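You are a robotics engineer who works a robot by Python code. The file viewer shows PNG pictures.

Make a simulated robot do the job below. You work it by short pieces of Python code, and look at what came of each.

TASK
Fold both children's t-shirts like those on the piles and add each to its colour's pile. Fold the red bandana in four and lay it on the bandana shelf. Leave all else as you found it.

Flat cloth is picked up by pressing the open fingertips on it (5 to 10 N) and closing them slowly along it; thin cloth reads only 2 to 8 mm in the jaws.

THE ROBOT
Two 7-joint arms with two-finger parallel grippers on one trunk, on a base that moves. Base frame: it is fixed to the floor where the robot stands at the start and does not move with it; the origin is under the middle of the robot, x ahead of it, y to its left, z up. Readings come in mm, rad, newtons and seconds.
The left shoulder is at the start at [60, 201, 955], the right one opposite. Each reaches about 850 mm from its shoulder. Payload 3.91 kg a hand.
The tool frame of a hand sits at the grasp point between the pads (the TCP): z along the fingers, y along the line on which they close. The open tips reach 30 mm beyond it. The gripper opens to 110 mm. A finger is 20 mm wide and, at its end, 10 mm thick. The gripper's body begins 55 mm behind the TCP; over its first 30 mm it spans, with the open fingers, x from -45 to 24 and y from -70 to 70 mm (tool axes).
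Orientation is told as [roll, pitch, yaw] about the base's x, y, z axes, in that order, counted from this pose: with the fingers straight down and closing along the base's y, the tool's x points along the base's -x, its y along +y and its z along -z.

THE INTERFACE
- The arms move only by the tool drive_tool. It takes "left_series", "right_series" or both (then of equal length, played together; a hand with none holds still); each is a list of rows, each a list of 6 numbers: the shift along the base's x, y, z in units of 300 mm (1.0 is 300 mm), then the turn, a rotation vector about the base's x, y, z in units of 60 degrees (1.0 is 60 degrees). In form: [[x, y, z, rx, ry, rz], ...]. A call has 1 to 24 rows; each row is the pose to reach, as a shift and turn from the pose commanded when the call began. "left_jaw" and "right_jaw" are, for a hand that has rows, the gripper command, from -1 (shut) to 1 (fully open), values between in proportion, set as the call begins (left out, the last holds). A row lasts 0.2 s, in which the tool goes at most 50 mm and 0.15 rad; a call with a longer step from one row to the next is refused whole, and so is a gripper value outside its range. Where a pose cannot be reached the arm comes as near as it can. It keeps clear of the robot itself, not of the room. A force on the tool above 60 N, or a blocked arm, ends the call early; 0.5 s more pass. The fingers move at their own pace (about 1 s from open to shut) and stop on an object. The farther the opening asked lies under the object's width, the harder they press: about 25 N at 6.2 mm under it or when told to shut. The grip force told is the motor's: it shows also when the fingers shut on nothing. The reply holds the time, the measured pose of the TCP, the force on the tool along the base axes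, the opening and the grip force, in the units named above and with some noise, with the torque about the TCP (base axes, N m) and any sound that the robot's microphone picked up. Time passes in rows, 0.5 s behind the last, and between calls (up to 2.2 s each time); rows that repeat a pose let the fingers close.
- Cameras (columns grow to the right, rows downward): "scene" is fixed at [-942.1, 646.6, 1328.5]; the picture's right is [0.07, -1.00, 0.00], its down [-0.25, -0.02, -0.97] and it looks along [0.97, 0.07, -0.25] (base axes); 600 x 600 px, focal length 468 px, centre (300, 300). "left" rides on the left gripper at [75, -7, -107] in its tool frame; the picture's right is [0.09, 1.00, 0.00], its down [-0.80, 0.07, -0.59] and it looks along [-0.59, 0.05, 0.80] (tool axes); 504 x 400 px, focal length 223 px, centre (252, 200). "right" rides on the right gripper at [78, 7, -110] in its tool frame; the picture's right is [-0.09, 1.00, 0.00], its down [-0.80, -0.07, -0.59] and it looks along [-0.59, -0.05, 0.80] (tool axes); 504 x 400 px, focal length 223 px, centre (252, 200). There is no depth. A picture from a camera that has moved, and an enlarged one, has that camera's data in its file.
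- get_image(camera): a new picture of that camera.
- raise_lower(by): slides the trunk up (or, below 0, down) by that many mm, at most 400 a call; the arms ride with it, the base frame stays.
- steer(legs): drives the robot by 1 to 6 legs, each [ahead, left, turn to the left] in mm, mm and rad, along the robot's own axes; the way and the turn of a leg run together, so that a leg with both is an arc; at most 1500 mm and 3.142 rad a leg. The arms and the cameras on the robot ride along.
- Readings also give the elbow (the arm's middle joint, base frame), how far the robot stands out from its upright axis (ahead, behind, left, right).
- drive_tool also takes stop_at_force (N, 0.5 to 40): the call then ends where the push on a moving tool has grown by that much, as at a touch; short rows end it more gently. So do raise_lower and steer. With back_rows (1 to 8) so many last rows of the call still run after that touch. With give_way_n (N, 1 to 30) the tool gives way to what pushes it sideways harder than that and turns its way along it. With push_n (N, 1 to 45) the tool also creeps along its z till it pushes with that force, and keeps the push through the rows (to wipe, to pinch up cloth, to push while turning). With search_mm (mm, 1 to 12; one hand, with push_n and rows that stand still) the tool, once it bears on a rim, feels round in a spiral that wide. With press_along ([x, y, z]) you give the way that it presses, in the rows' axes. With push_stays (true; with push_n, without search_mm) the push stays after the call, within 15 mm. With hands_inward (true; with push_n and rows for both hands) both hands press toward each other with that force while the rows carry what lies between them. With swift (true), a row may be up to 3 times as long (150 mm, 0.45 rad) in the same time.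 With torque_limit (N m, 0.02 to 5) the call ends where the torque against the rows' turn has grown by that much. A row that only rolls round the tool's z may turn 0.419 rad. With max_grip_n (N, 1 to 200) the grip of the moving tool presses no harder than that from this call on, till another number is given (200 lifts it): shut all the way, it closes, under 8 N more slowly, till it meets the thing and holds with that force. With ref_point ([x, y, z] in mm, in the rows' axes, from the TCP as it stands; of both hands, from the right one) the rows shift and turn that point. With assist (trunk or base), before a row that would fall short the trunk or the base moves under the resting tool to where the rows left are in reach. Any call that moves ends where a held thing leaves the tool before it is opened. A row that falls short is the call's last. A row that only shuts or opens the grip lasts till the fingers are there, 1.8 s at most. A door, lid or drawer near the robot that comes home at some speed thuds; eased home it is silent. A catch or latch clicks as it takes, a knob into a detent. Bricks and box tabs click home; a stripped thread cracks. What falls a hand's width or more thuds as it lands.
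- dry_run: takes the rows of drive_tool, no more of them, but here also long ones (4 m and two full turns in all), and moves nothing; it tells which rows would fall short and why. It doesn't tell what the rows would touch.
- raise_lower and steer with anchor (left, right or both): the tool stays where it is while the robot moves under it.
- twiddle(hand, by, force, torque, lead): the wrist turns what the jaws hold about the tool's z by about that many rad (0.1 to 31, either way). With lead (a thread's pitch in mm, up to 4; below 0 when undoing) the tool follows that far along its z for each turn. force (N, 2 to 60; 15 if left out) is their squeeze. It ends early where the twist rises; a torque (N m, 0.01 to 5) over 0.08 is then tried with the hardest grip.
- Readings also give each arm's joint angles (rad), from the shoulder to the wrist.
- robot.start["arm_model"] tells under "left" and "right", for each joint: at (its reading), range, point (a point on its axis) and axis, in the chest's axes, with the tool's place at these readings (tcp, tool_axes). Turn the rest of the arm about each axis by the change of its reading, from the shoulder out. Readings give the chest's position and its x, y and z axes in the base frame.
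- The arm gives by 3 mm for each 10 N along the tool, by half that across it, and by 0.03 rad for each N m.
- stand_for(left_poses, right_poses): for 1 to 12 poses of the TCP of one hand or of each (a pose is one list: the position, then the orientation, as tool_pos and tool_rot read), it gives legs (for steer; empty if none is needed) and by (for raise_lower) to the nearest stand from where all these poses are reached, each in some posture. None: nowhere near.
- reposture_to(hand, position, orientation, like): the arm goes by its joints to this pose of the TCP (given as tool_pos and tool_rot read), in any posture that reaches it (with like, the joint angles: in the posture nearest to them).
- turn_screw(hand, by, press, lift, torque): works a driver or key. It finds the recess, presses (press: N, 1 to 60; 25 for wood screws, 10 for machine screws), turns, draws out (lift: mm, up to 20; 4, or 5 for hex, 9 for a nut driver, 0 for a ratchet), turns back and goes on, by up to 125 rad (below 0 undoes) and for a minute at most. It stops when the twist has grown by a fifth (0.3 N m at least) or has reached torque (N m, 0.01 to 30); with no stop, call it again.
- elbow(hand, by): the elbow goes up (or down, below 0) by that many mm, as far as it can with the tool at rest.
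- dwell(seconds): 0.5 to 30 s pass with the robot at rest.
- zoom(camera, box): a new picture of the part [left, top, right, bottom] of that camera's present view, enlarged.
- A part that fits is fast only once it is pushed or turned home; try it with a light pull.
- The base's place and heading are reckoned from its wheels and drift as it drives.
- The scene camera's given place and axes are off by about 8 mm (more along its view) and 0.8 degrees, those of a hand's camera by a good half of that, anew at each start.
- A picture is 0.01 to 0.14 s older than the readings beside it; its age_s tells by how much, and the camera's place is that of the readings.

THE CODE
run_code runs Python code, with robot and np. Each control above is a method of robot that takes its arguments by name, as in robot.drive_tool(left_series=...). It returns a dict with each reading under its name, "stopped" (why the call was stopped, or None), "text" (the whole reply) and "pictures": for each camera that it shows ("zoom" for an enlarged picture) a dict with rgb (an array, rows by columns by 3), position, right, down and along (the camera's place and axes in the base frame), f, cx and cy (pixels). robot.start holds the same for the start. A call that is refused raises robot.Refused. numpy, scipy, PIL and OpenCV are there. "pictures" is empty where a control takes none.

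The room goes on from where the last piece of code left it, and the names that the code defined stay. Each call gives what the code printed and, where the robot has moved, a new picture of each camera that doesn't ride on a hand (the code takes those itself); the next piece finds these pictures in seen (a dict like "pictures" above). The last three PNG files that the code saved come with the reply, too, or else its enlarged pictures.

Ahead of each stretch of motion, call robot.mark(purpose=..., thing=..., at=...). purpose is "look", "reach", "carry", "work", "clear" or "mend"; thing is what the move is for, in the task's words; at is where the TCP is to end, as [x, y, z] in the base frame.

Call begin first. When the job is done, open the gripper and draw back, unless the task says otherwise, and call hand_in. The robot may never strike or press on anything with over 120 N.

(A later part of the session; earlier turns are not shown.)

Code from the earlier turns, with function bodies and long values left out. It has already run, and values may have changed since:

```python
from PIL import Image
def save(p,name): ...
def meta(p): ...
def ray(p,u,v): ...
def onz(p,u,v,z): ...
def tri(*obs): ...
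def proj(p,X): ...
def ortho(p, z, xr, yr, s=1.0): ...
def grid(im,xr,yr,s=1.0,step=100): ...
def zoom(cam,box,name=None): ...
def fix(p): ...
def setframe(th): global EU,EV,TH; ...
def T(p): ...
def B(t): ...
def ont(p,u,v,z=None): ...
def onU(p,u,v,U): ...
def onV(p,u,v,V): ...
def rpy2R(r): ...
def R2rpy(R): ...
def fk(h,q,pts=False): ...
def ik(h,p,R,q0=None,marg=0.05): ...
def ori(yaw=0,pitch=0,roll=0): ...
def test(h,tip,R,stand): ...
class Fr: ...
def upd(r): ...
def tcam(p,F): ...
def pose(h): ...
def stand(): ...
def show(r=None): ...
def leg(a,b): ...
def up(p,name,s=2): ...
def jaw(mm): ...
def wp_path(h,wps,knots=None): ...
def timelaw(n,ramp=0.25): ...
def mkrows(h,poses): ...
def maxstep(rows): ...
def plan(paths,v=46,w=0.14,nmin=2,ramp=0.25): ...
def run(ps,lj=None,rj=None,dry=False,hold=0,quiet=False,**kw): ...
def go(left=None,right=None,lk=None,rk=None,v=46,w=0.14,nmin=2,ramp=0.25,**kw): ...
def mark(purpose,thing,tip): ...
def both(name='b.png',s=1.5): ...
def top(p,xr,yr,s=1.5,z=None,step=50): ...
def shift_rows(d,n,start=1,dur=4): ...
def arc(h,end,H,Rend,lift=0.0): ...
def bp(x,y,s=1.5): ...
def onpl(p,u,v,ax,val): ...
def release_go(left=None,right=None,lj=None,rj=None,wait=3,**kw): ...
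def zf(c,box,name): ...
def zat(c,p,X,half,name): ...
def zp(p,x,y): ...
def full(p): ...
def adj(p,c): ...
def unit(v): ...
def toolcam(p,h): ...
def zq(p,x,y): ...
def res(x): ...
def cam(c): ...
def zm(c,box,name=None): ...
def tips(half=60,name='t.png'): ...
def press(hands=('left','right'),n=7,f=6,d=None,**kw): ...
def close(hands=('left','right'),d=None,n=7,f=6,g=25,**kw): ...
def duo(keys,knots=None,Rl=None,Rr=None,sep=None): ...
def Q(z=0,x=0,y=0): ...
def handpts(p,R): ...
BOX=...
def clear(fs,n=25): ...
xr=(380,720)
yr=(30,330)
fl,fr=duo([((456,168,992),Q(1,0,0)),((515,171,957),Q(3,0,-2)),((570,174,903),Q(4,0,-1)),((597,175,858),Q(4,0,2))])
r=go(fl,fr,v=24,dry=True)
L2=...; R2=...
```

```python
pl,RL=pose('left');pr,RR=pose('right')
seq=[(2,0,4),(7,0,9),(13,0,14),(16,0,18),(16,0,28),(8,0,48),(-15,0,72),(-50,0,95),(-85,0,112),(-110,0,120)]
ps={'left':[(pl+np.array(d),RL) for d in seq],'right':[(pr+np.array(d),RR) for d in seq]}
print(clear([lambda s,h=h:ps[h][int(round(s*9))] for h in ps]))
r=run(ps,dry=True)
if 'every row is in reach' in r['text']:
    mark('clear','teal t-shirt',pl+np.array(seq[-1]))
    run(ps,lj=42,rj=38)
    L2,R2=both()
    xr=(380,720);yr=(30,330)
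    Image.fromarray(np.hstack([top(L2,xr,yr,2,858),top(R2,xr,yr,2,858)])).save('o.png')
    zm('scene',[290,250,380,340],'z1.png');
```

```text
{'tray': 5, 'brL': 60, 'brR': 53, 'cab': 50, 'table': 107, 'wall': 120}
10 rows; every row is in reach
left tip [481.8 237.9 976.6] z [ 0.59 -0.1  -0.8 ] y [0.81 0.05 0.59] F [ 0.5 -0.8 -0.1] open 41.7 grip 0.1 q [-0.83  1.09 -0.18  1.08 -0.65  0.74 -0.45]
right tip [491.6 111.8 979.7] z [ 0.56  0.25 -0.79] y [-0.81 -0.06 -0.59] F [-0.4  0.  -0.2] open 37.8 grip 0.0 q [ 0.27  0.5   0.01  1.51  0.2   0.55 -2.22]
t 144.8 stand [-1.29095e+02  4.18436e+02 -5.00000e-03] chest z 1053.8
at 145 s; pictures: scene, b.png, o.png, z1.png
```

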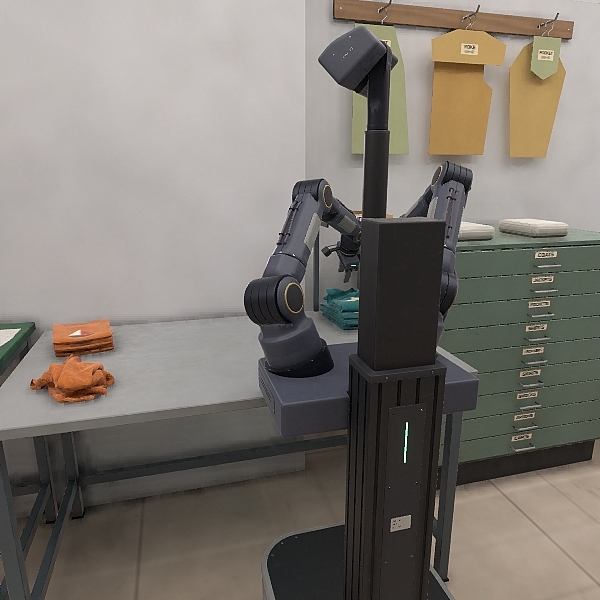

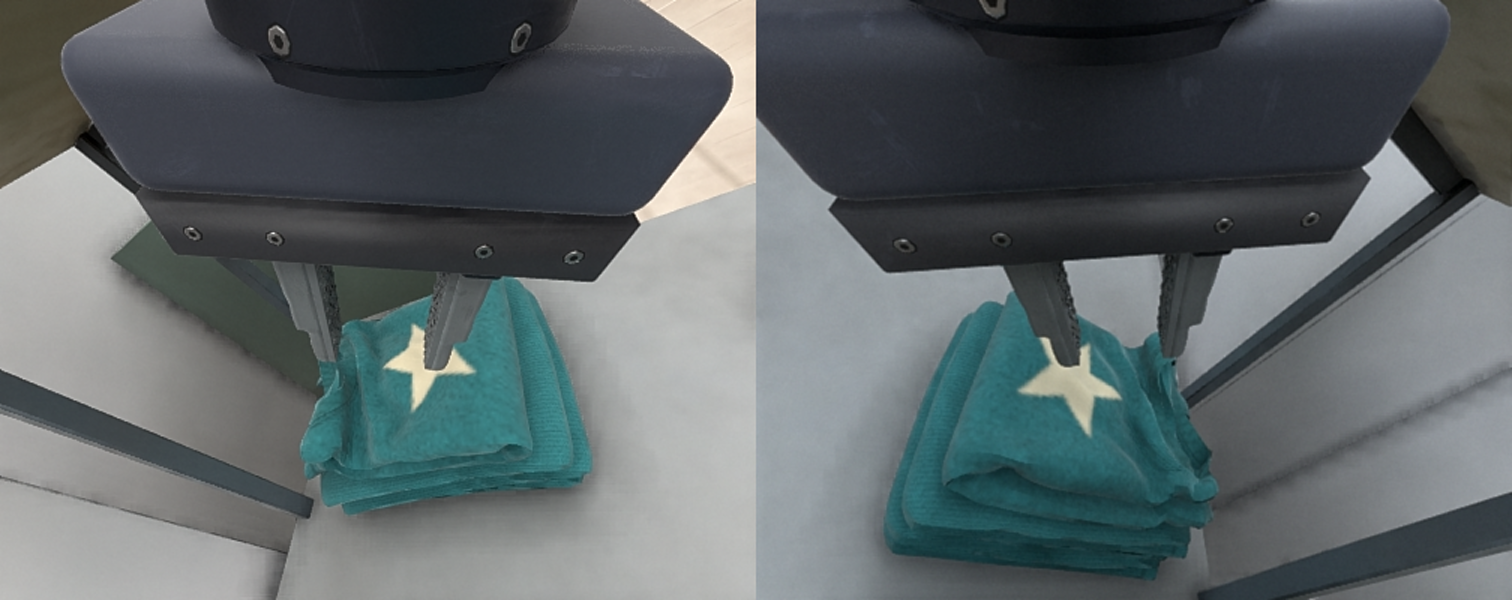

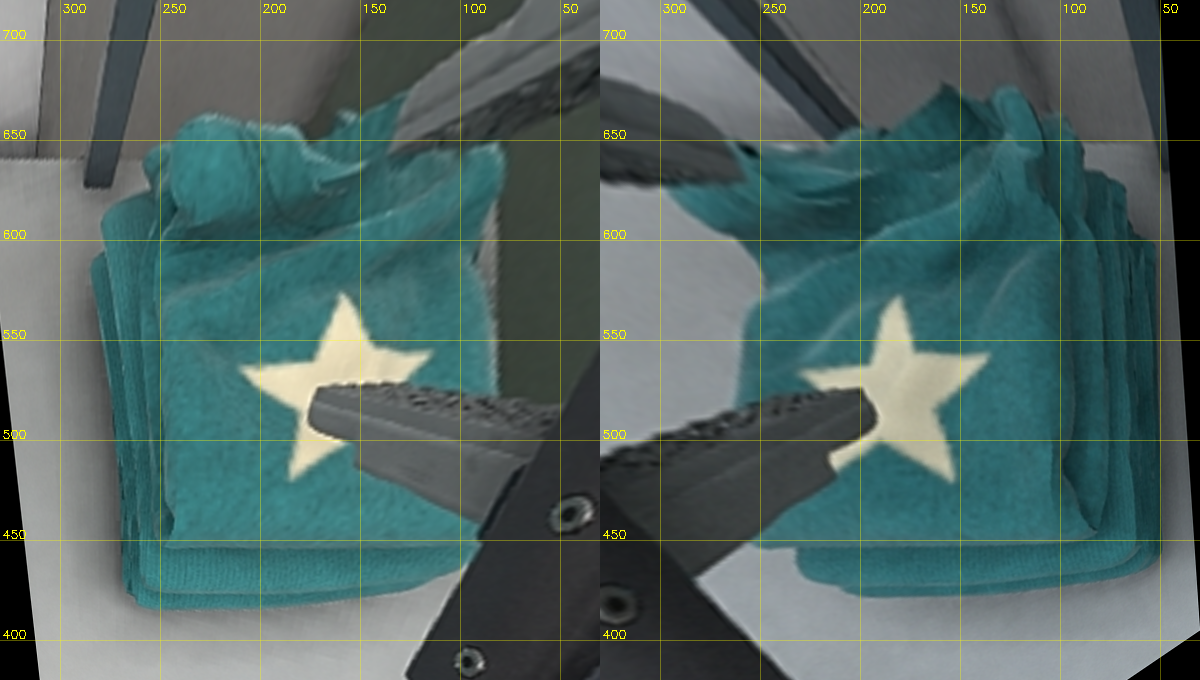

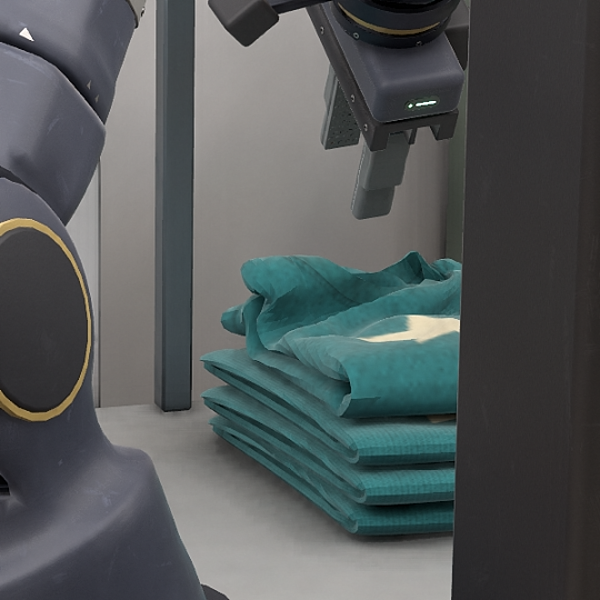

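```python
q1=zat('left',L2,(620,200,870),62,'z1.png')
q2=zat('right',R2,(620,140,870),62,'z2.png')
q3=zm('scene',[318,280,368,330],'z3.png')
```

```text
at 145 s; pictures: z1.png, z2.png, z3.png
```

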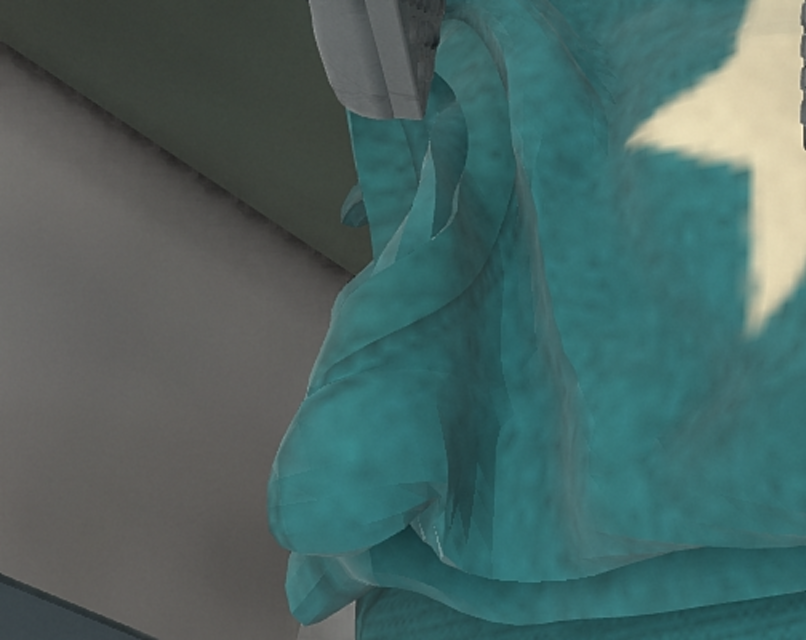

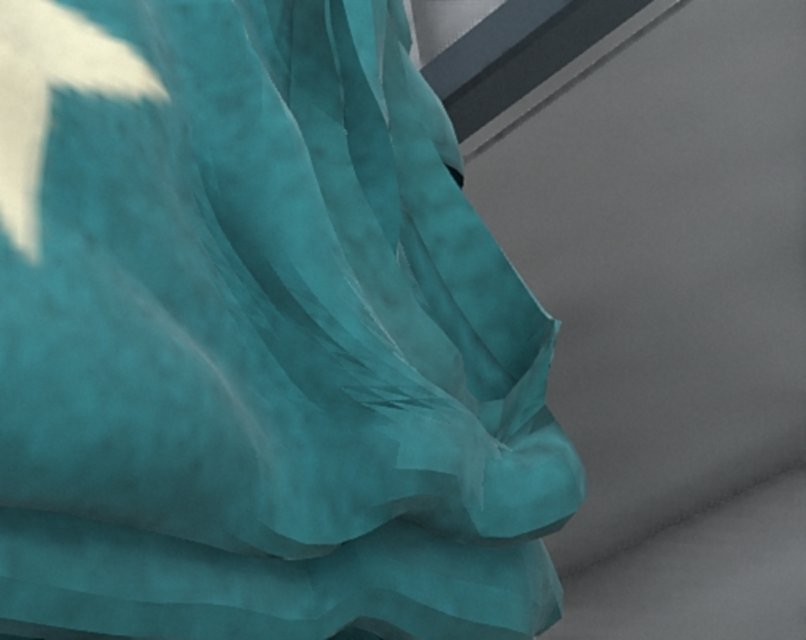

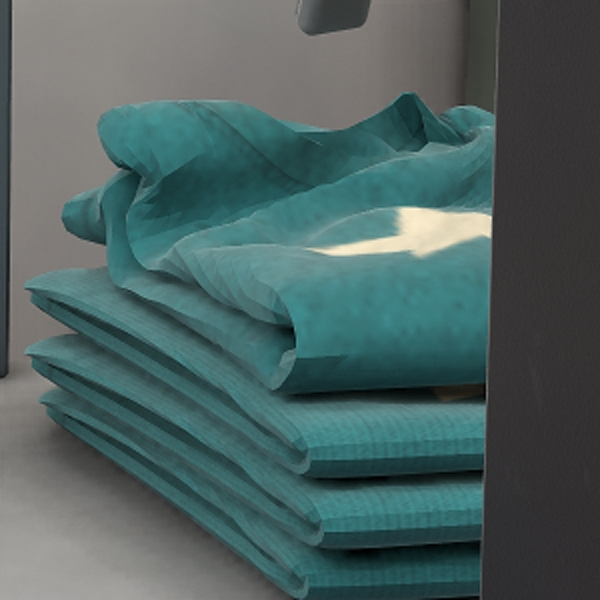

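```python
print('collar tip R',tri(zp(q2,556,321),(q3,408,94)))
print('L shoulder',tri(zp(q1,272,500),(q3,100,128)))
print('L hem corner',tri(zp(q1,298,620),(q3,63,225)))
print('L bend',tri(zp(q1,520,622),(q3,120,287)))
print('star tip',tri(zp(q1,626,147),zp(q2,168,100)))
print('fold corner',tri((L2,*bp(528,458)),(q3,275,388)))
```

```text
collar tip R (array([647.4, 140.1, 887.3]), [1.8, 1.8])
L shoulder (array([623.1, 252.9, 890.2]), [6.5, 6.5])
L hem corner (array([651.8, 258.7, 849.7]), [3.8, 3.8])
L bend (array([595.2, 258.3, 843.3]), [3.0, 3.0])
star tip (array([564. , 169.7, 870.2]), [0.0, 0.0])
fold corner (array([453.2, 254.7, 849.8]), [5.2, 5.2])
at 145 s; pictures: none, as the robot has not moved
```

```python
SR=ori(3,35,0)
fl=wp_path('left',[((400,330,1000),ori(-70,25,0)),((300,560,1020),ori(-30,10,0))])
fr=wp_path('right',[((490,150,975),ori(45,36,0)),((530,176,935),ori(8,35,0)),((580,178,890),SR)],[.4,.78,1])
c=clear([fl,fr]);print(c)
r=go(fl,fr,dry=True)
if 'every row is in reach' in r['text'] and min(c.values())>15:
    mark('reach','teal t-shirt',(580,178,890))
    go(fl,fr,lj=60,rj=106)
    L2,R2=both()
```

```text
{'tray': 31, 'brL': 107, 'brR': 92, 'cab': 63, 'table': 156, 'wall': 179}
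20 rows; every row is in reach
left tip [ 300.2  560.2 1020.3] z [ 0.17 -0.   -0.99] y [0.49 0.87 0.08] F [ 0.4 -0.5 -0.1] open 59.7 grip 0.0 q [-0.67  0.26 -0.37  1.86 -0.35  1.   -0.05]
right tip [580.6 178.2 890.7] z [ 0.57 -0.   -0.82] y [-0.04  1.   -0.03] F [-0.4  0.4 -0.3] open 106.5 grip 0.0 q [-0.32  0.98 -0.66  1.3   0.55  0.38 -0.54]
t 150.0 stand [-1.29095e+02  4.18436e+02 -5.00000e-03] chest z 1053.9
at 150 s; pictures: scene, b.png
```

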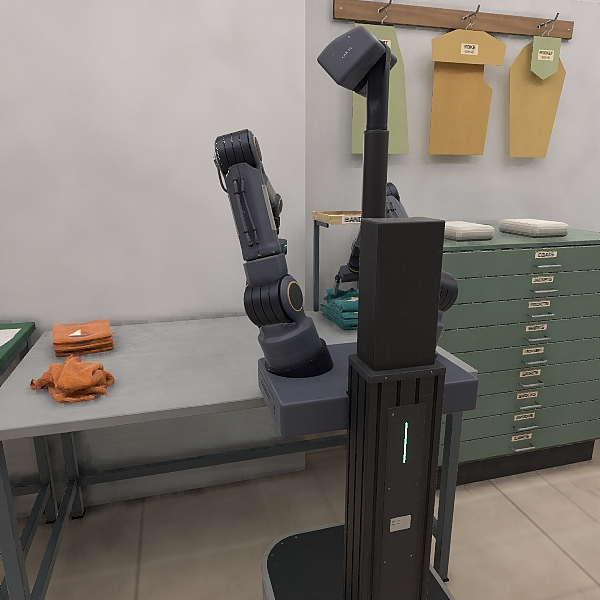

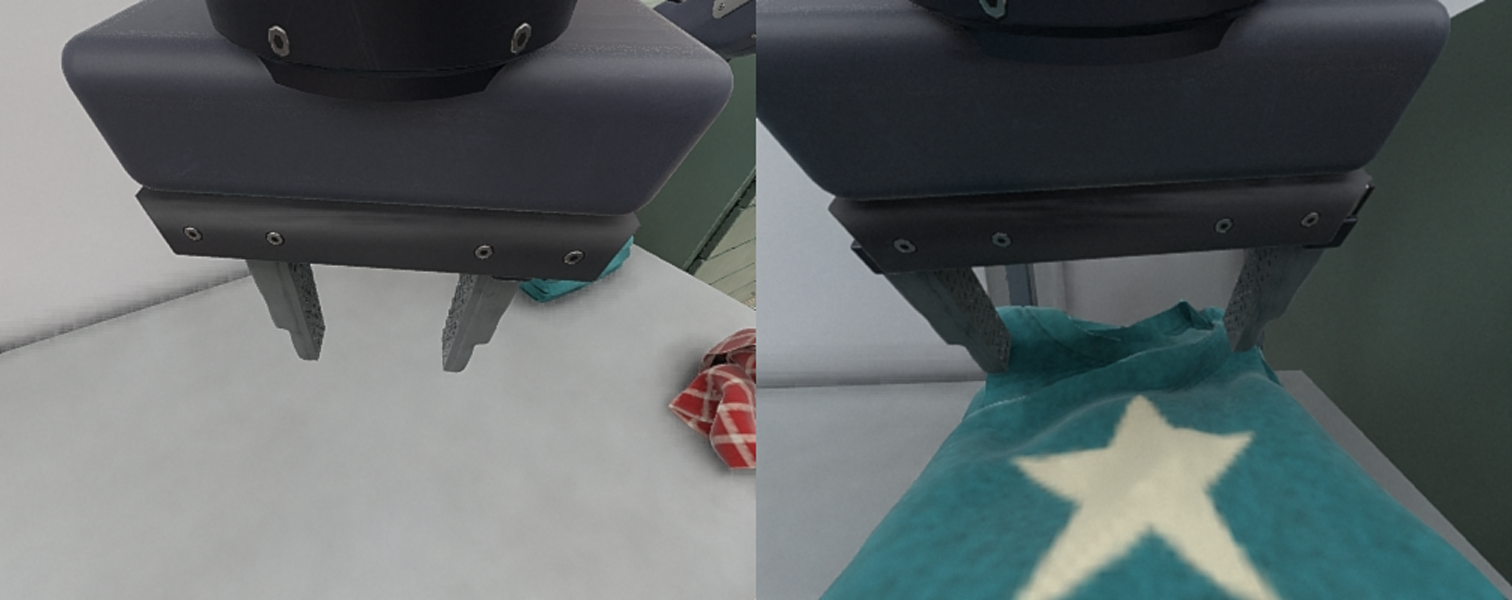

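```python
fr=wp_path('right',[((615,180,880),SR),((642,182,870),SR),((654,182,856),SR)])
print(clear([fr]))
r=go(right=fr,v=10,dry=True)
mark('work','teal t-shirt',(654,182,856))
go(right=fr,v=10,stop_at_force=5)
R2=cam('right'); zf('right',[130,60,380,260],'z1.png'); zm('scene',[318,275,378,335],'z3.png');
```

```text
{'tray': 11, 'brL': 73, 'brR': 88, 'cab': 187, 'table': 122, 'wall': 105}
11 rows; every row is in reach
STOPPED: stopped in row 11 (right hand): the force on the tool changed by as much as was asked; the commanded pose now lies on the row's line, as far along as the tool got
left tip [ 300.1  560.4 1020.3] z [ 0.17 -0.   -0.99] y [0.49 0.87 0.08] F [ 0.2 -0.4  0.1] open 59.7 grip 0.1 q [-0.67  0.26 -0.37  1.86 -0.35  1.   -0.05]
right tip [650.9 182.1 863. ] z [ 0.57  0.01 -0.82] y [-0.04  1.   -0.02] F [-1.7 -0.   2.9] open 106.5 grip 0.0 q [-0.21  1.21 -0.68  0.88  0.55  0.55 -0.41]
t 154.2 stand [-1.29095e+02  4.18436e+02 -5.00000e-03] chest z 1053.9
at 154 s; pictures: scene, z1.png, z3.png
```

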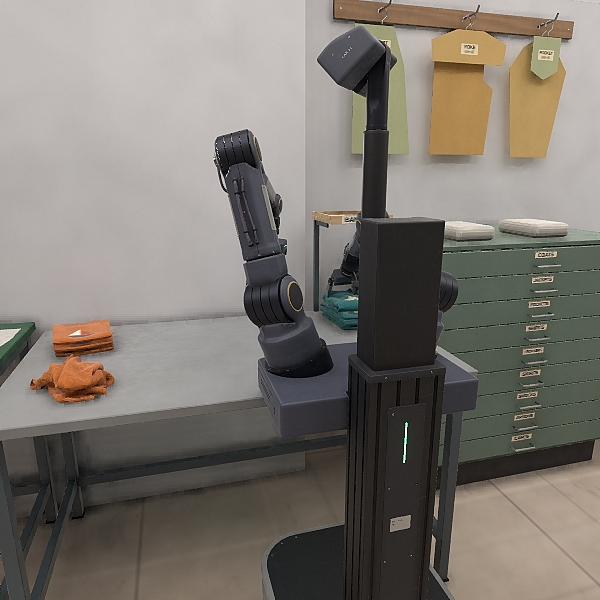

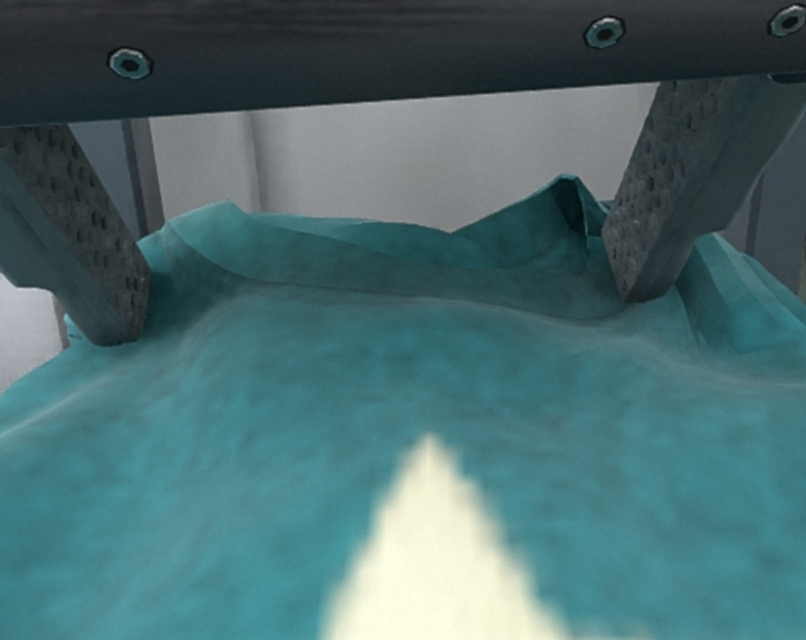

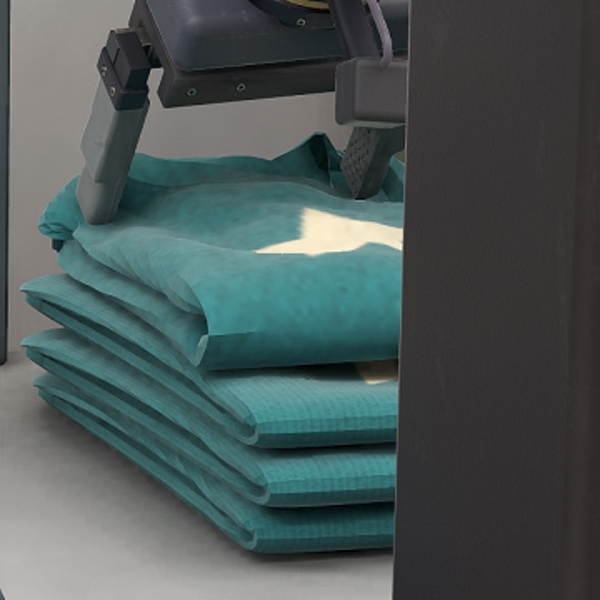

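```python
fr=wp_path('right',[((638,182,885),ori(3,37,0)),((560,178,935),ori(3,36,0)),((470,172,965),ori(3,26,0))])
c=clear([fr]);print(c)
if min(c.values())>5:
    mark('mend','teal t-shirt',(470,172,965))
    go(right=fr,v=40)
    R2=cam('right'); zf('right',[130,20,380,220],'z1.png'); zm('scene',[318,275,378,335],'z3.png');
    xr=(380,720);yr=(30,330)
    Image.fromarray(top(R2,xr,yr,2,865)).save('o.png')
```

```text
{'tray': 0, 'brL': 73, 'brR': 84, 'cab': 183, 'table': 129, 'wall': 108}
at 154 s; pictures: none, as the robot has not moved
```

```python
fr=wp_path('right',[((634,182,880),ori(3,39,0)),((555,178,905),ori(3,39,0)),((465,172,965),ori(3,26,0))])
c=clear([fr]);print(c)
if min(c.values())>5:
    mark('mend','teal t-shirt',(465,172,965))
    go(right=fr,v=40)
    R2=cam('right'); zf('right',[130,20,380,220],'z1.png'); zm('scene',[318,275,378,335],'z3.png');
    xr=(380,720);yr=(30,330)
    Image.fromarray(top(R2,xr,yr,2,865)).save('o.png')
```

```text
{'tray': 19, 'brL': 73, 'brR': 86, 'cab': 183, 'table': 129, 'wall': 108}
left tip [ 300.3  560.4 1020.3] z [ 0.17 -0.   -0.99] y [0.49 0.87 0.08] F [ 0.4 -0.4  0. ] open 59.7 grip 0.0 q [-0.67  0.27 -0.37  1.86 -0.34  1.   -0.05]
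right tip [463.7 172.2 963.5] z [ 0.44 -0.01 -0.9 ] y [-0.05  1.   -0.03] F [-0.1  0.3 -0.3] open 106.5 grip 0.1 q [-0.6   0.68 -0.9   1.62  0.4   0.57 -0.46]
t 155.9 stand [-1.29095e+02  4.18436e+02 -5.00000e-03] chest z 1054.3
at 156 s; pictures: scene, z1.png, z3.png, o.png
```

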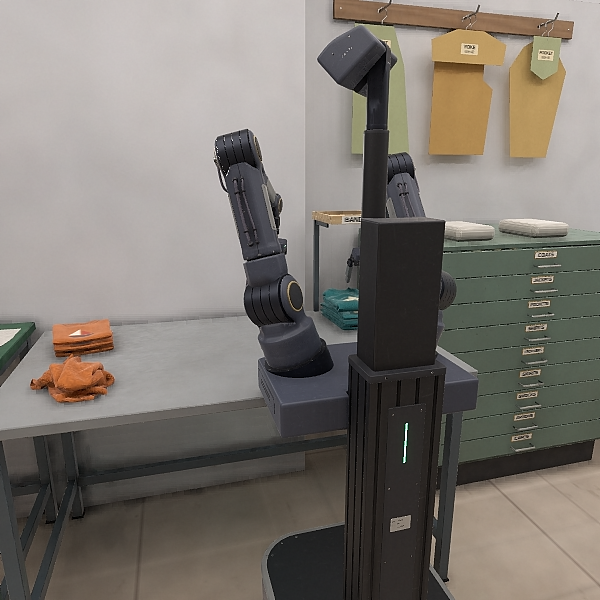

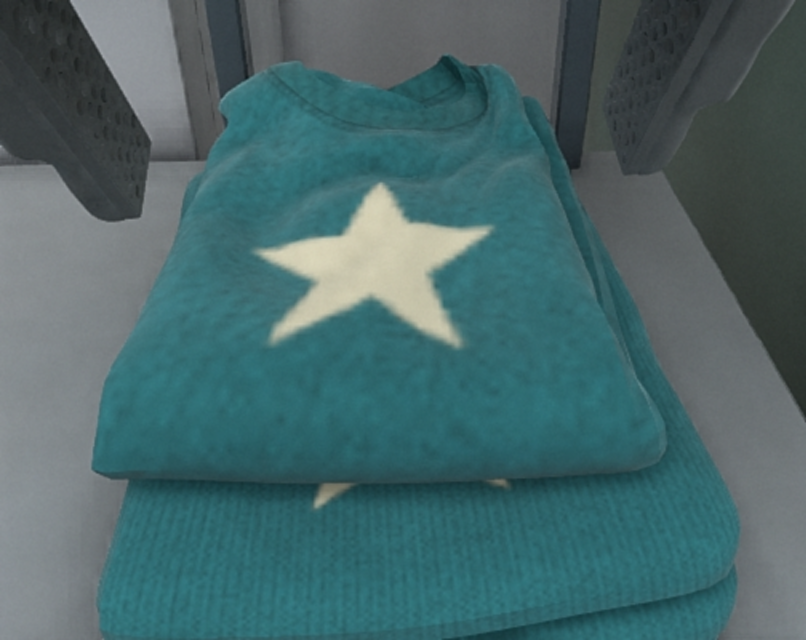

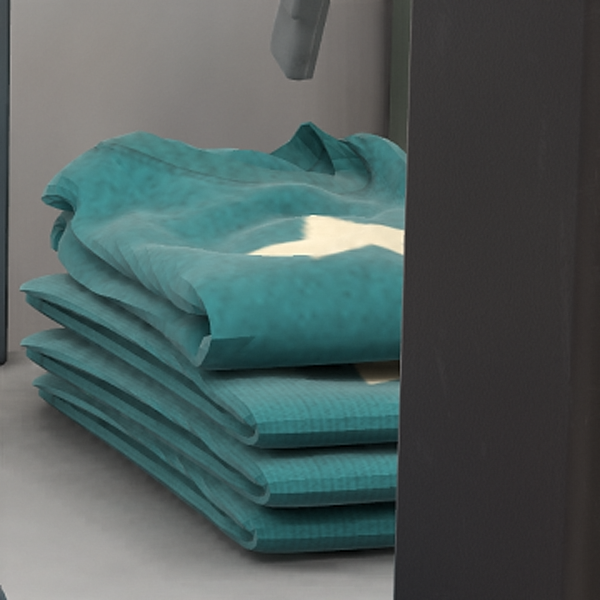

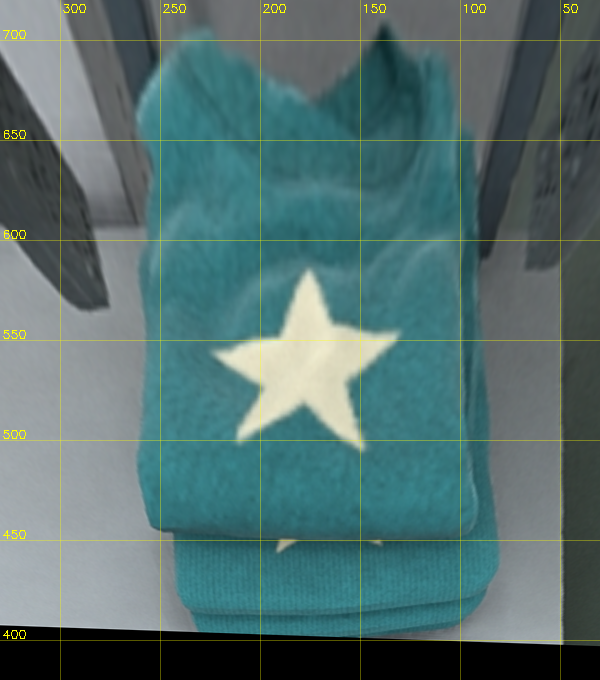

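```python
mark('work','teal t-shirt',(482,174,850))
go(right=[((482,174,862),ori(2,22,0))],v=40,quiet=True)
press(('right',),n=12,f=8)
zm('scene',[318,275,378,335],'z2.png');
go(right=[((470,174,900),ori(2,24,0)),((420,200,990),ori(2,20,0))],v=40)
R2=cam('right'); zf('right',[130,20,380,220],'z1.png'); zm('scene',[318,275,378,335],'z3.png');
```

```text
left tip [ 300.   560.4 1020.3] z [ 0.17 -0.   -0.99] y [0.49 0.87 0.08] F [ 0.3 -0.3  0.1] open 59.7 grip 0.0 q [-0.67  0.27 -0.37  1.86 -0.34  0.99 -0.05]
right tip [482.4 173.7 854.7] z [ 0.37  0.   -0.93] y [-0.02  1.   -0.01] F [-2.1 -0.4  8.1] open 106.5 grip 0.0 q [-0.38  0.9  -0.7   1.53  0.49  0.47 -0.5 ]
t 159.6 stand [-1.29095e+02  4.18436e+02 -5.00000e-03] chest z 1054.4
left tip [ 300.5  560.2 1020.3] z [ 0.17 -0.   -0.99] y [0.49 0.87 0.08] F [ 0.4 -0.4 -0.1] open 59.7 grip 0.0 q [-0.67  0.27 -0.37  1.86 -0.34  1.   -0.05]
right tip [420.  199.4 986.8] z [ 0.34 -0.   -0.94] y [-0.03  1.   -0.01] F [-0.3  0.  -0.3] open 106.5 grip 0.0 q [-0.78  0.63 -1.    1.66  0.3   0.73 -0.31]
t 161.2 stand [-1.29095e+02  4.18436e+02 -5.00000e-03] chest z 1054.3
at 161 s; pictures: scene, z2.png, z1.png, z3.png
```

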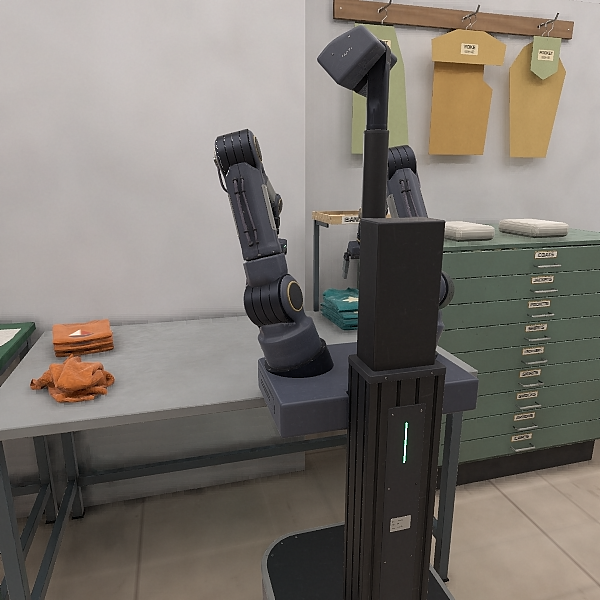

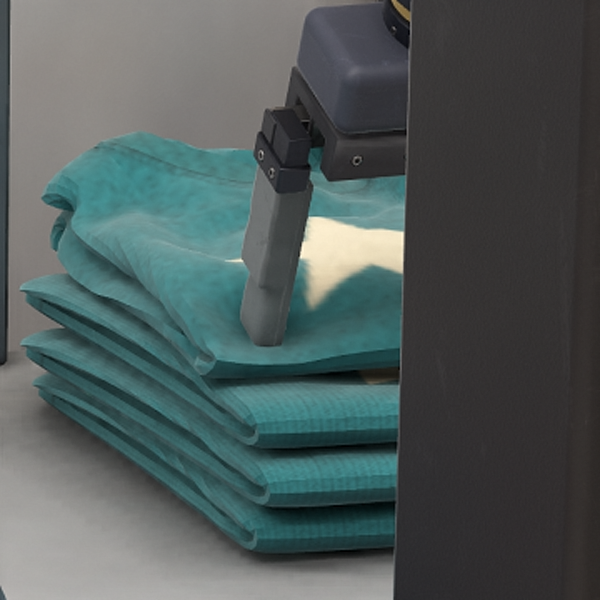

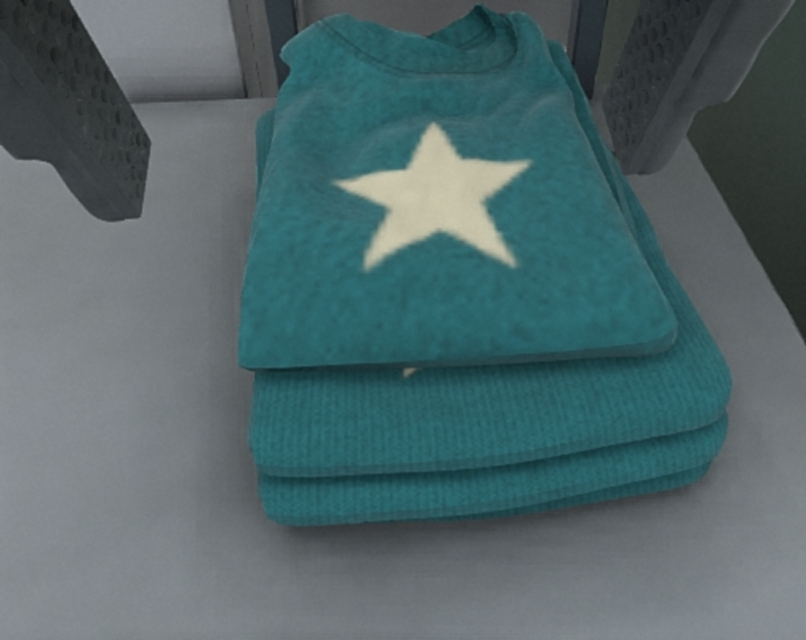

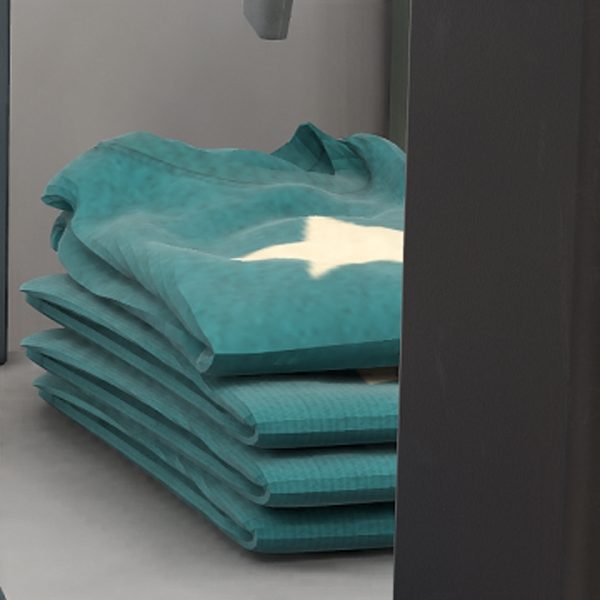

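```python
PP=ori(3,42,0)
fr=wp_path('right',[((520,188,925),ori(3,38,0)),((630,184,903),PP),((664,184,892),PP),((668,184,868),PP)])
c=clear([fr]);print(c)
r=go(right=fr,v=40,dry=True)
if min(c.values())>5 and 'every row' in r['text']:
    mark('work','teal t-shirt',(668,184,858))
    go(right=fr,v=40,rj=88)
    press(('right',),n=12,f=8)
    zm('scene',[318,275,378,335],'z2.png');
    fr=wp_path('right',[((650,184,888),PP),((560,184,910),PP),((440,200,980),ori(2,24,0))])
    print(clear([fr]))
    mark('clear','teal t-shirt',(440,200,980))
    go(right=fr,v=42)
    R2=cam('right'); zf('right',[130,20,380,220],'z1.png'); zm('scene',[318,275,378,335],'z3.png');
```

```text
{'tray': 9, 'brL': 73, 'brR': 90, 'cab': 192, 'table': 114, 'wall': 103}
10 rows; every row is in reach
left tip [ 300.   560.2 1020.4] z [ 0.17 -0.   -0.99] y [0.49 0.87 0.08] F [ 0.4 -0.4  0. ] open 59.7 grip 0.1 q [-0.67  0.26 -0.37  1.87 -0.35  1.   -0.05]
right tip [668.1 184.5 867.9] z [ 0.67 -0.   -0.74] y [-0.04  1.   -0.04] F [-0.8 -0.1  0.5] open 88.5 grip 0.0 q [-0.18  1.19 -0.58  0.92  0.49  0.36 -0.43]
t 163.7 stand [-1.29095e+02  4.18436e+02 -5.00000e-03] chest z 1054.3
left tip [ 300.   560.4 1020.4] z [ 0.17 -0.   -0.99] y [0.49 0.87 0.08] F [ 0.4 -0.3 -0.1] open 59.7 grip 0.2 q [-0.67  0.26 -0.37  1.86 -0.35  0.99 -0.05]
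right tip [668.7 184.7 858.3] z [ 0.68  0.   -0.74] y [-0.04  1.   -0.03] F [-1.1 -0.1  8.7] open 88.1 grip 0.1 q [-0.16  1.2  -0.55  0.92  0.5   0.33 -0.45]
t 166.4 stand [-1.29095e+02  4.18436e+02 -5.00000e-03] chest z 1054.4
{'tray': 17, 'brL': 85, 'brR': 99, 'cab': 192, 'table': 103, 'wall': 103}
left tip [ 300.3  560.2 1020.3] z [ 0.17 -0.   -0.99] y [0.49 0.87 0.08] F [ 0.4 -0.3  0. ] open 59.7 grip 0.1 q [-0.67  0.26 -0.37  1.86 -0.34  1.   -0.05]
right tip [438.8 200.  974.8] z [ 0.4  -0.01 -0.92] y [-0.03  1.   -0.02] F [-0.7 -0.3 -0.1] open 88.5 grip 0.0 q [-0.72  0.65 -0.93  1.66  0.3   0.62 -0.31]
t 168.9 stand [-1.29095e+02  4.18436e+02 -5.00000e-03] chest z 1053.5
at 169 s; pictures: scene, z2.png, z1.png, z3.png
```

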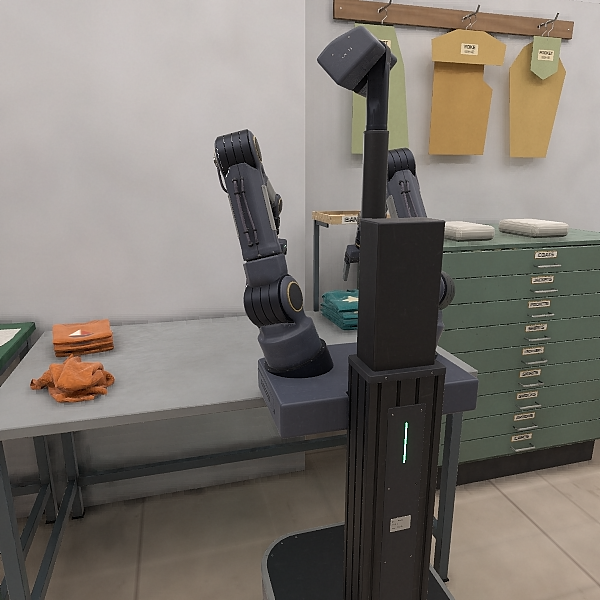

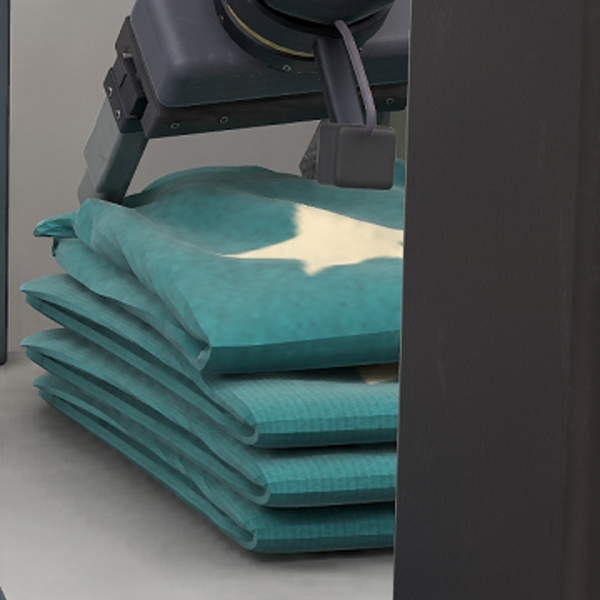

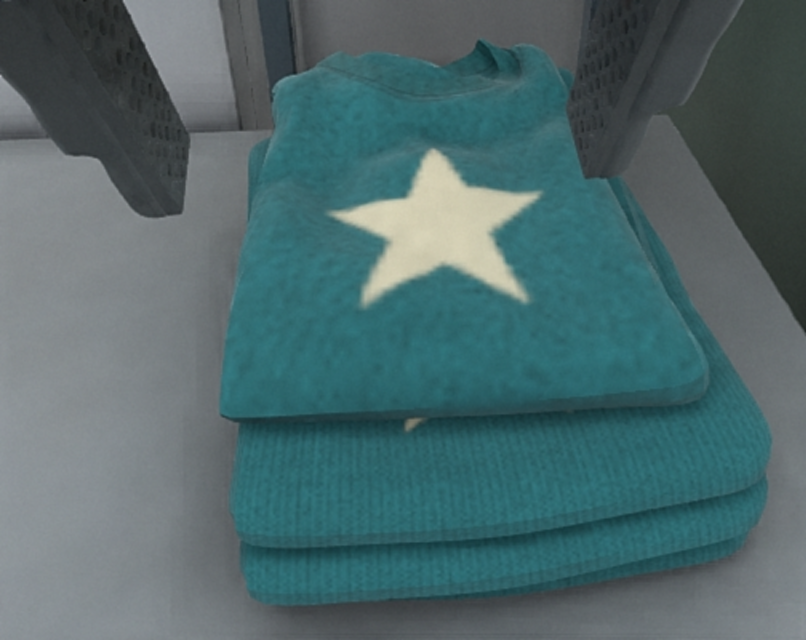

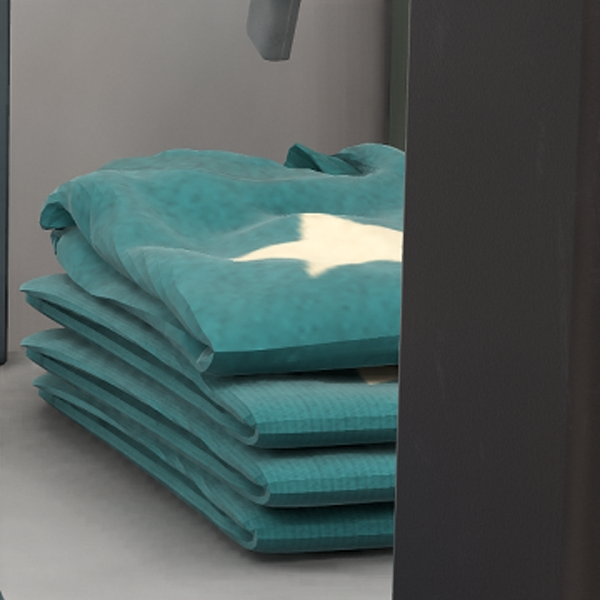

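```python
mark('reach','orange t-shirt',(200,1120,1000))
r=upd(robot.steer(legs=[leg(stand(),(-165,900,0))])); show(r)
l=[((150,1135,990),ori(0,0,0))]; r_=[((300,780,1000),ori(30,10,0)),((220,930,990),ori(75,3,0))]
r=go(l,r_,dry=True)
if 'every row' in r['text']:
    go(l,r_,lj=60,rj=60)
    L2,R2=both()
```

```text
left tip [ 265.  1030.5 1020.4] z [ 0.17 -0.   -0.99] y [0.49 0.86 0.08] F [ 0.3 -0.3  0. ] open 59.7 grip 0.0 q [-0.67  0.26 -0.37  1.86 -0.34  1.   -0.05]
right tip [403.3 669.6 975. ] z [ 0.4  -0.01 -0.92] y [-0.03  1.   -0.02] F [-0.4 -0.1 -0.1] open 88.5 grip 0.1 q [-0.72  0.65 -0.93  1.66  0.3   0.62 -0.31]
t 171.8 stand [-1.69272e+02  8.89787e+02 -9.00000e-03] chest z 1053.5
12 rows; every row is in reach
left tip [ 150.2 1135.4  989.9] z [ 0. -0. -1.] y [ 0.  1. -0.] F [ 0.5 -0.3  0. ] open 59.7 grip 0.1 q [-0.58 -0.04 -0.5   2.15 -0.42  1.09  0.3 ]
right tip [220.1 931.2 990.2] z [ 0.05 -0.   -1.  ] y [-0.96  0.26 -0.05] F [-0.3 -0.1 -0.4] open 60.5 grip 0.1 q [-1.18  0.67 -0.62  1.69  0.06  1.05 -0.72]
t 175.3 stand [-1.69239e+02  8.89881e+02 -9.00000e-03] chest z 1053.3
at 175 s; pictures: scene, b.png
```

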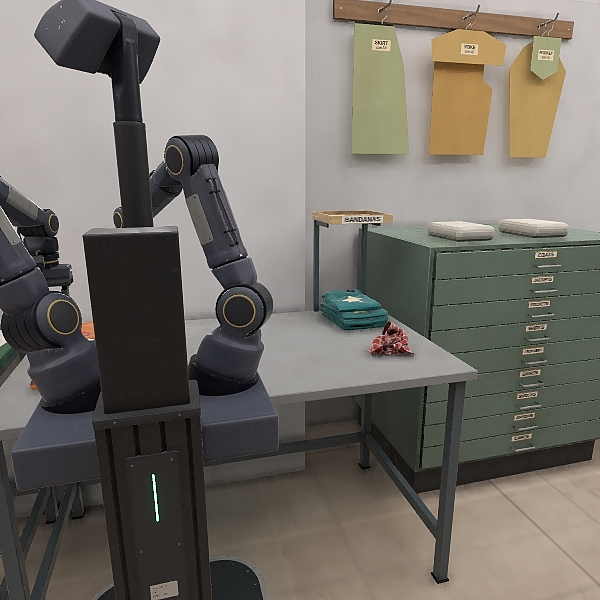

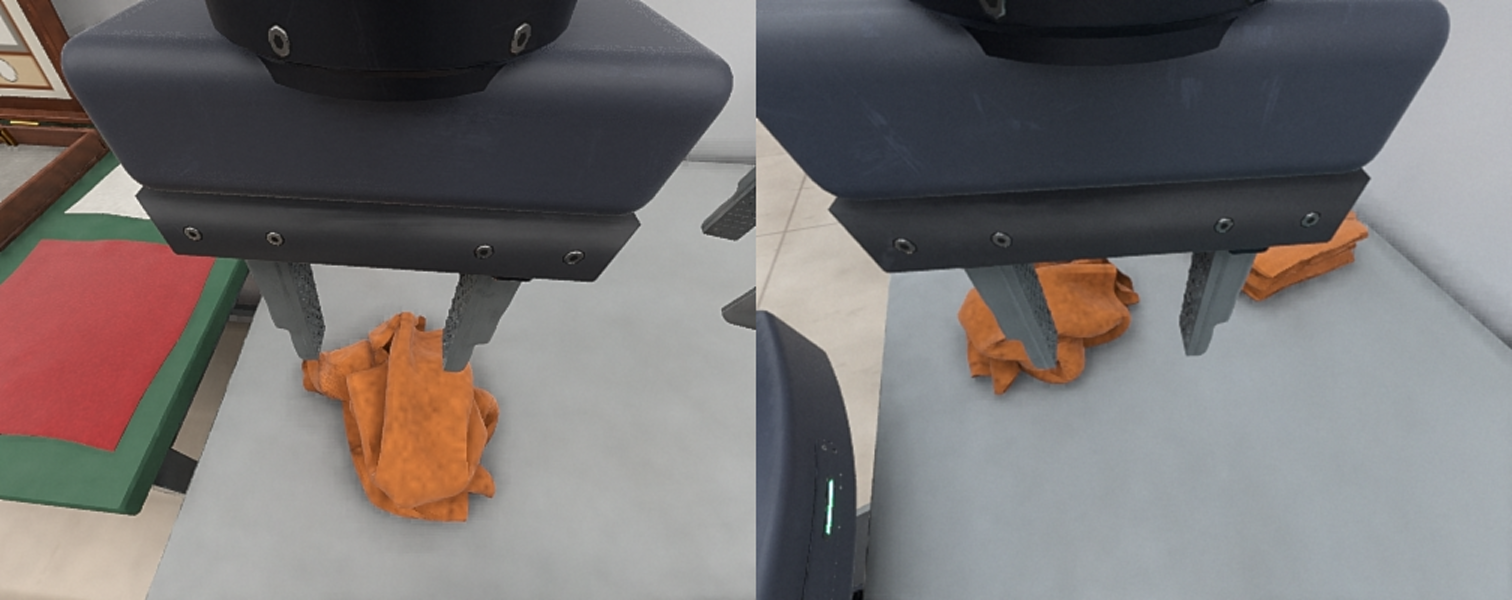

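```python
q1=zat('left',L2,(190,1120,810),95,'z1.png')
q2=zat('right',R2,(190,1100,810),75,'z2.png')
q3=zat('left',L2,(260,1160,810),48,'z3.png')
```

```text
at 175 s; pictures: z1.png, z2.png, z3.png
```

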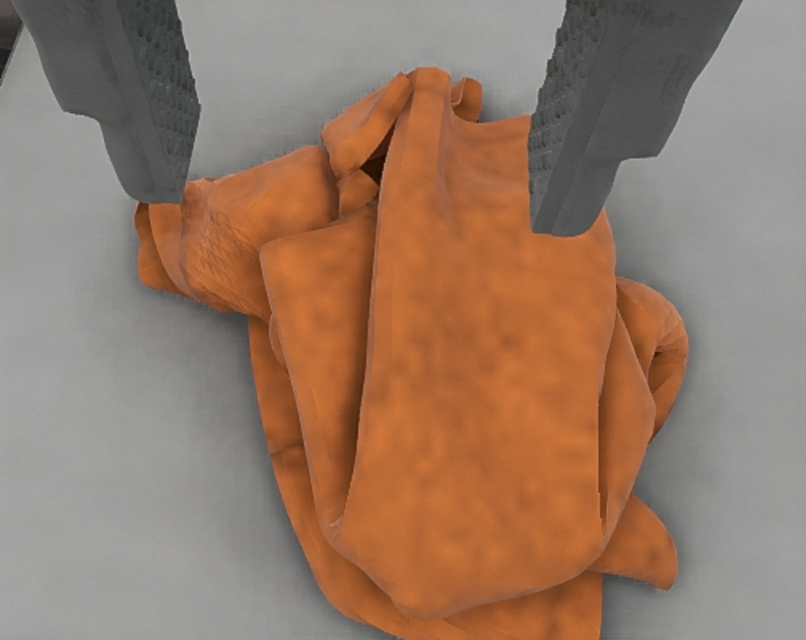

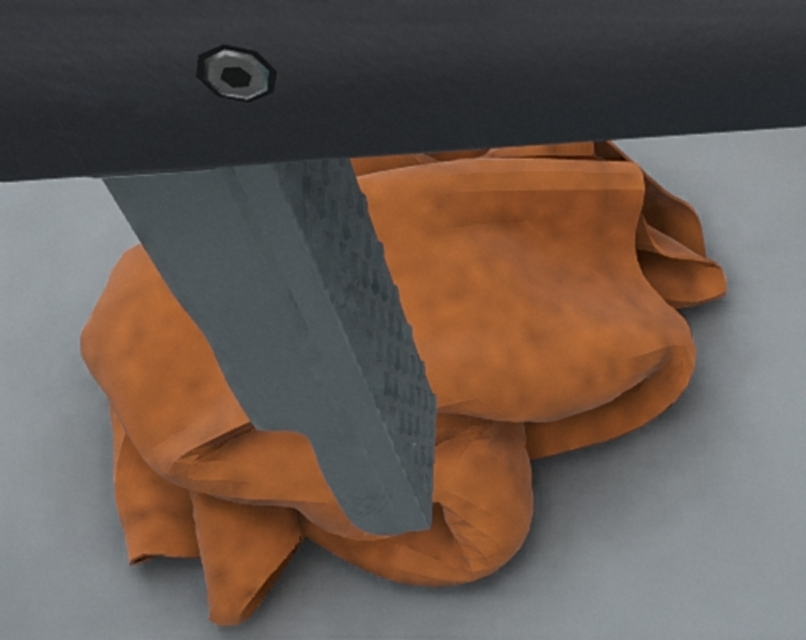

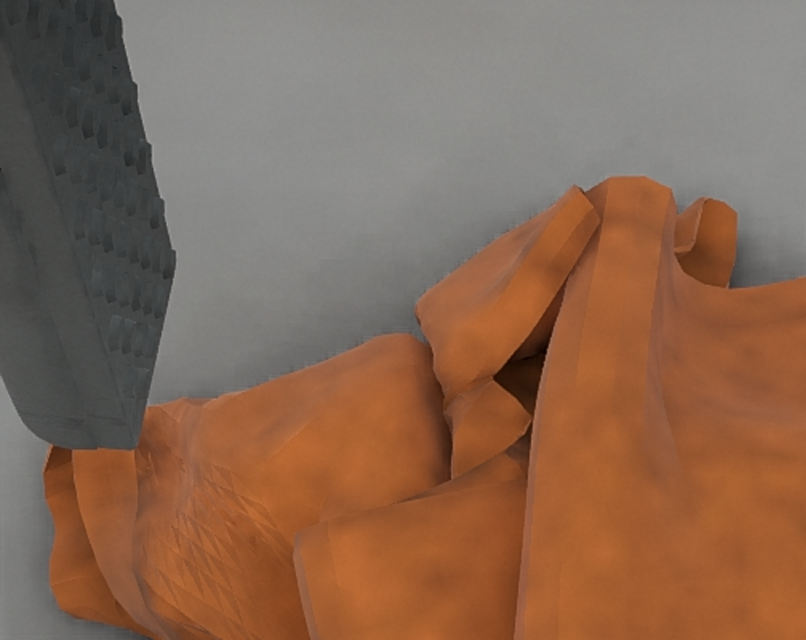

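```python
print('ridge end',tri(zp(q1,432,70),zp(q2,642,175)))
print('far bit',tri(zp(q1,472,80),zp(q2,720,270)))
print('near tip',tri(zp(q1,672,585),zp(q2,222,622)))
print('top near',tri(zp(q1,420,615),zp(q2,82,340)))
print('right far',tri(zp(q1,600,210),zp(q2,692,350)))
print('table edges',onz(L2,*bp(131,600),780).round(),onz(L2,*bp(272,275),780).round(),onz(R2,*bp(866,590),780).round(),onz(R2,*bp(889,278),780).round())
```

```text
ridge end (array([ 279.5, 1114.5,  834.2]), [0.8, 0.8])
far bit (array([ 302.1, 1094.7,  796.7]), [0.8, 0.8])
near tip (array([ 117.9, 1026.1,  784.6]), [0.3, 0.3])
top near (array([  98. , 1110.7,  825.6]), [0.5, 0.5])
right far (array([ 259.4, 1049. ,  807.6]), [18.1, 18.1])
table edges [  21. 1320.  780.] [ 364. 1304.  780.] [  3. 901. 780.] [1.00e+00 1.24e+03 7.80e+02]
at 175 s; pictures: none, as the robot has not moved
```

```python
GR=ori(5,12,10)
l=[((190,1260,1060),ori(-25,0,-15)),((230,1330,1090),ori(-50,0,-25))]
r_=[((255,1080,930),ori(25,10,10)),((264,1112,860),GR),((266,1116,816),GR)]
r=go(l,r_,lk=[.5,1],rk=[.62,.85,1],dry=True)
if 'every row' in r['text']:
    mark('reach','orange t-shirt',(266,1116,816))
    go(l,r_,lk=[.5,1],rk=[.62,.85,1],rj=56)
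    q=tips(110)
```

```text
14 rows; every row is in reach
left tip [ 229.7 1330.5 1089.9] z [-0.   -0.42 -0.91] y [ 0.77  0.58 -0.27] F [ 0.1 -0.8 -0.1] open 59.7 grip 0.0 q [ 0.03  0.36 -0.85  1.21  0.33  1.74 -1.68]
right tip [ 265.1 1115.9  815.7] z [ 0.21  0.17 -0.96] y [-0.09  0.98  0.15] F [-0.1 -0.1 -0.2] open 56.6 grip 0.0 q [-1.24  1.33 -0.65  1.38  0.62  0.64  0.4 ]
t 178.6 stand [-1.69239e+02  8.89881e+02 -9.00000e-03] chest z 1053.5
at 179 s; pictures: scene, t.png
```

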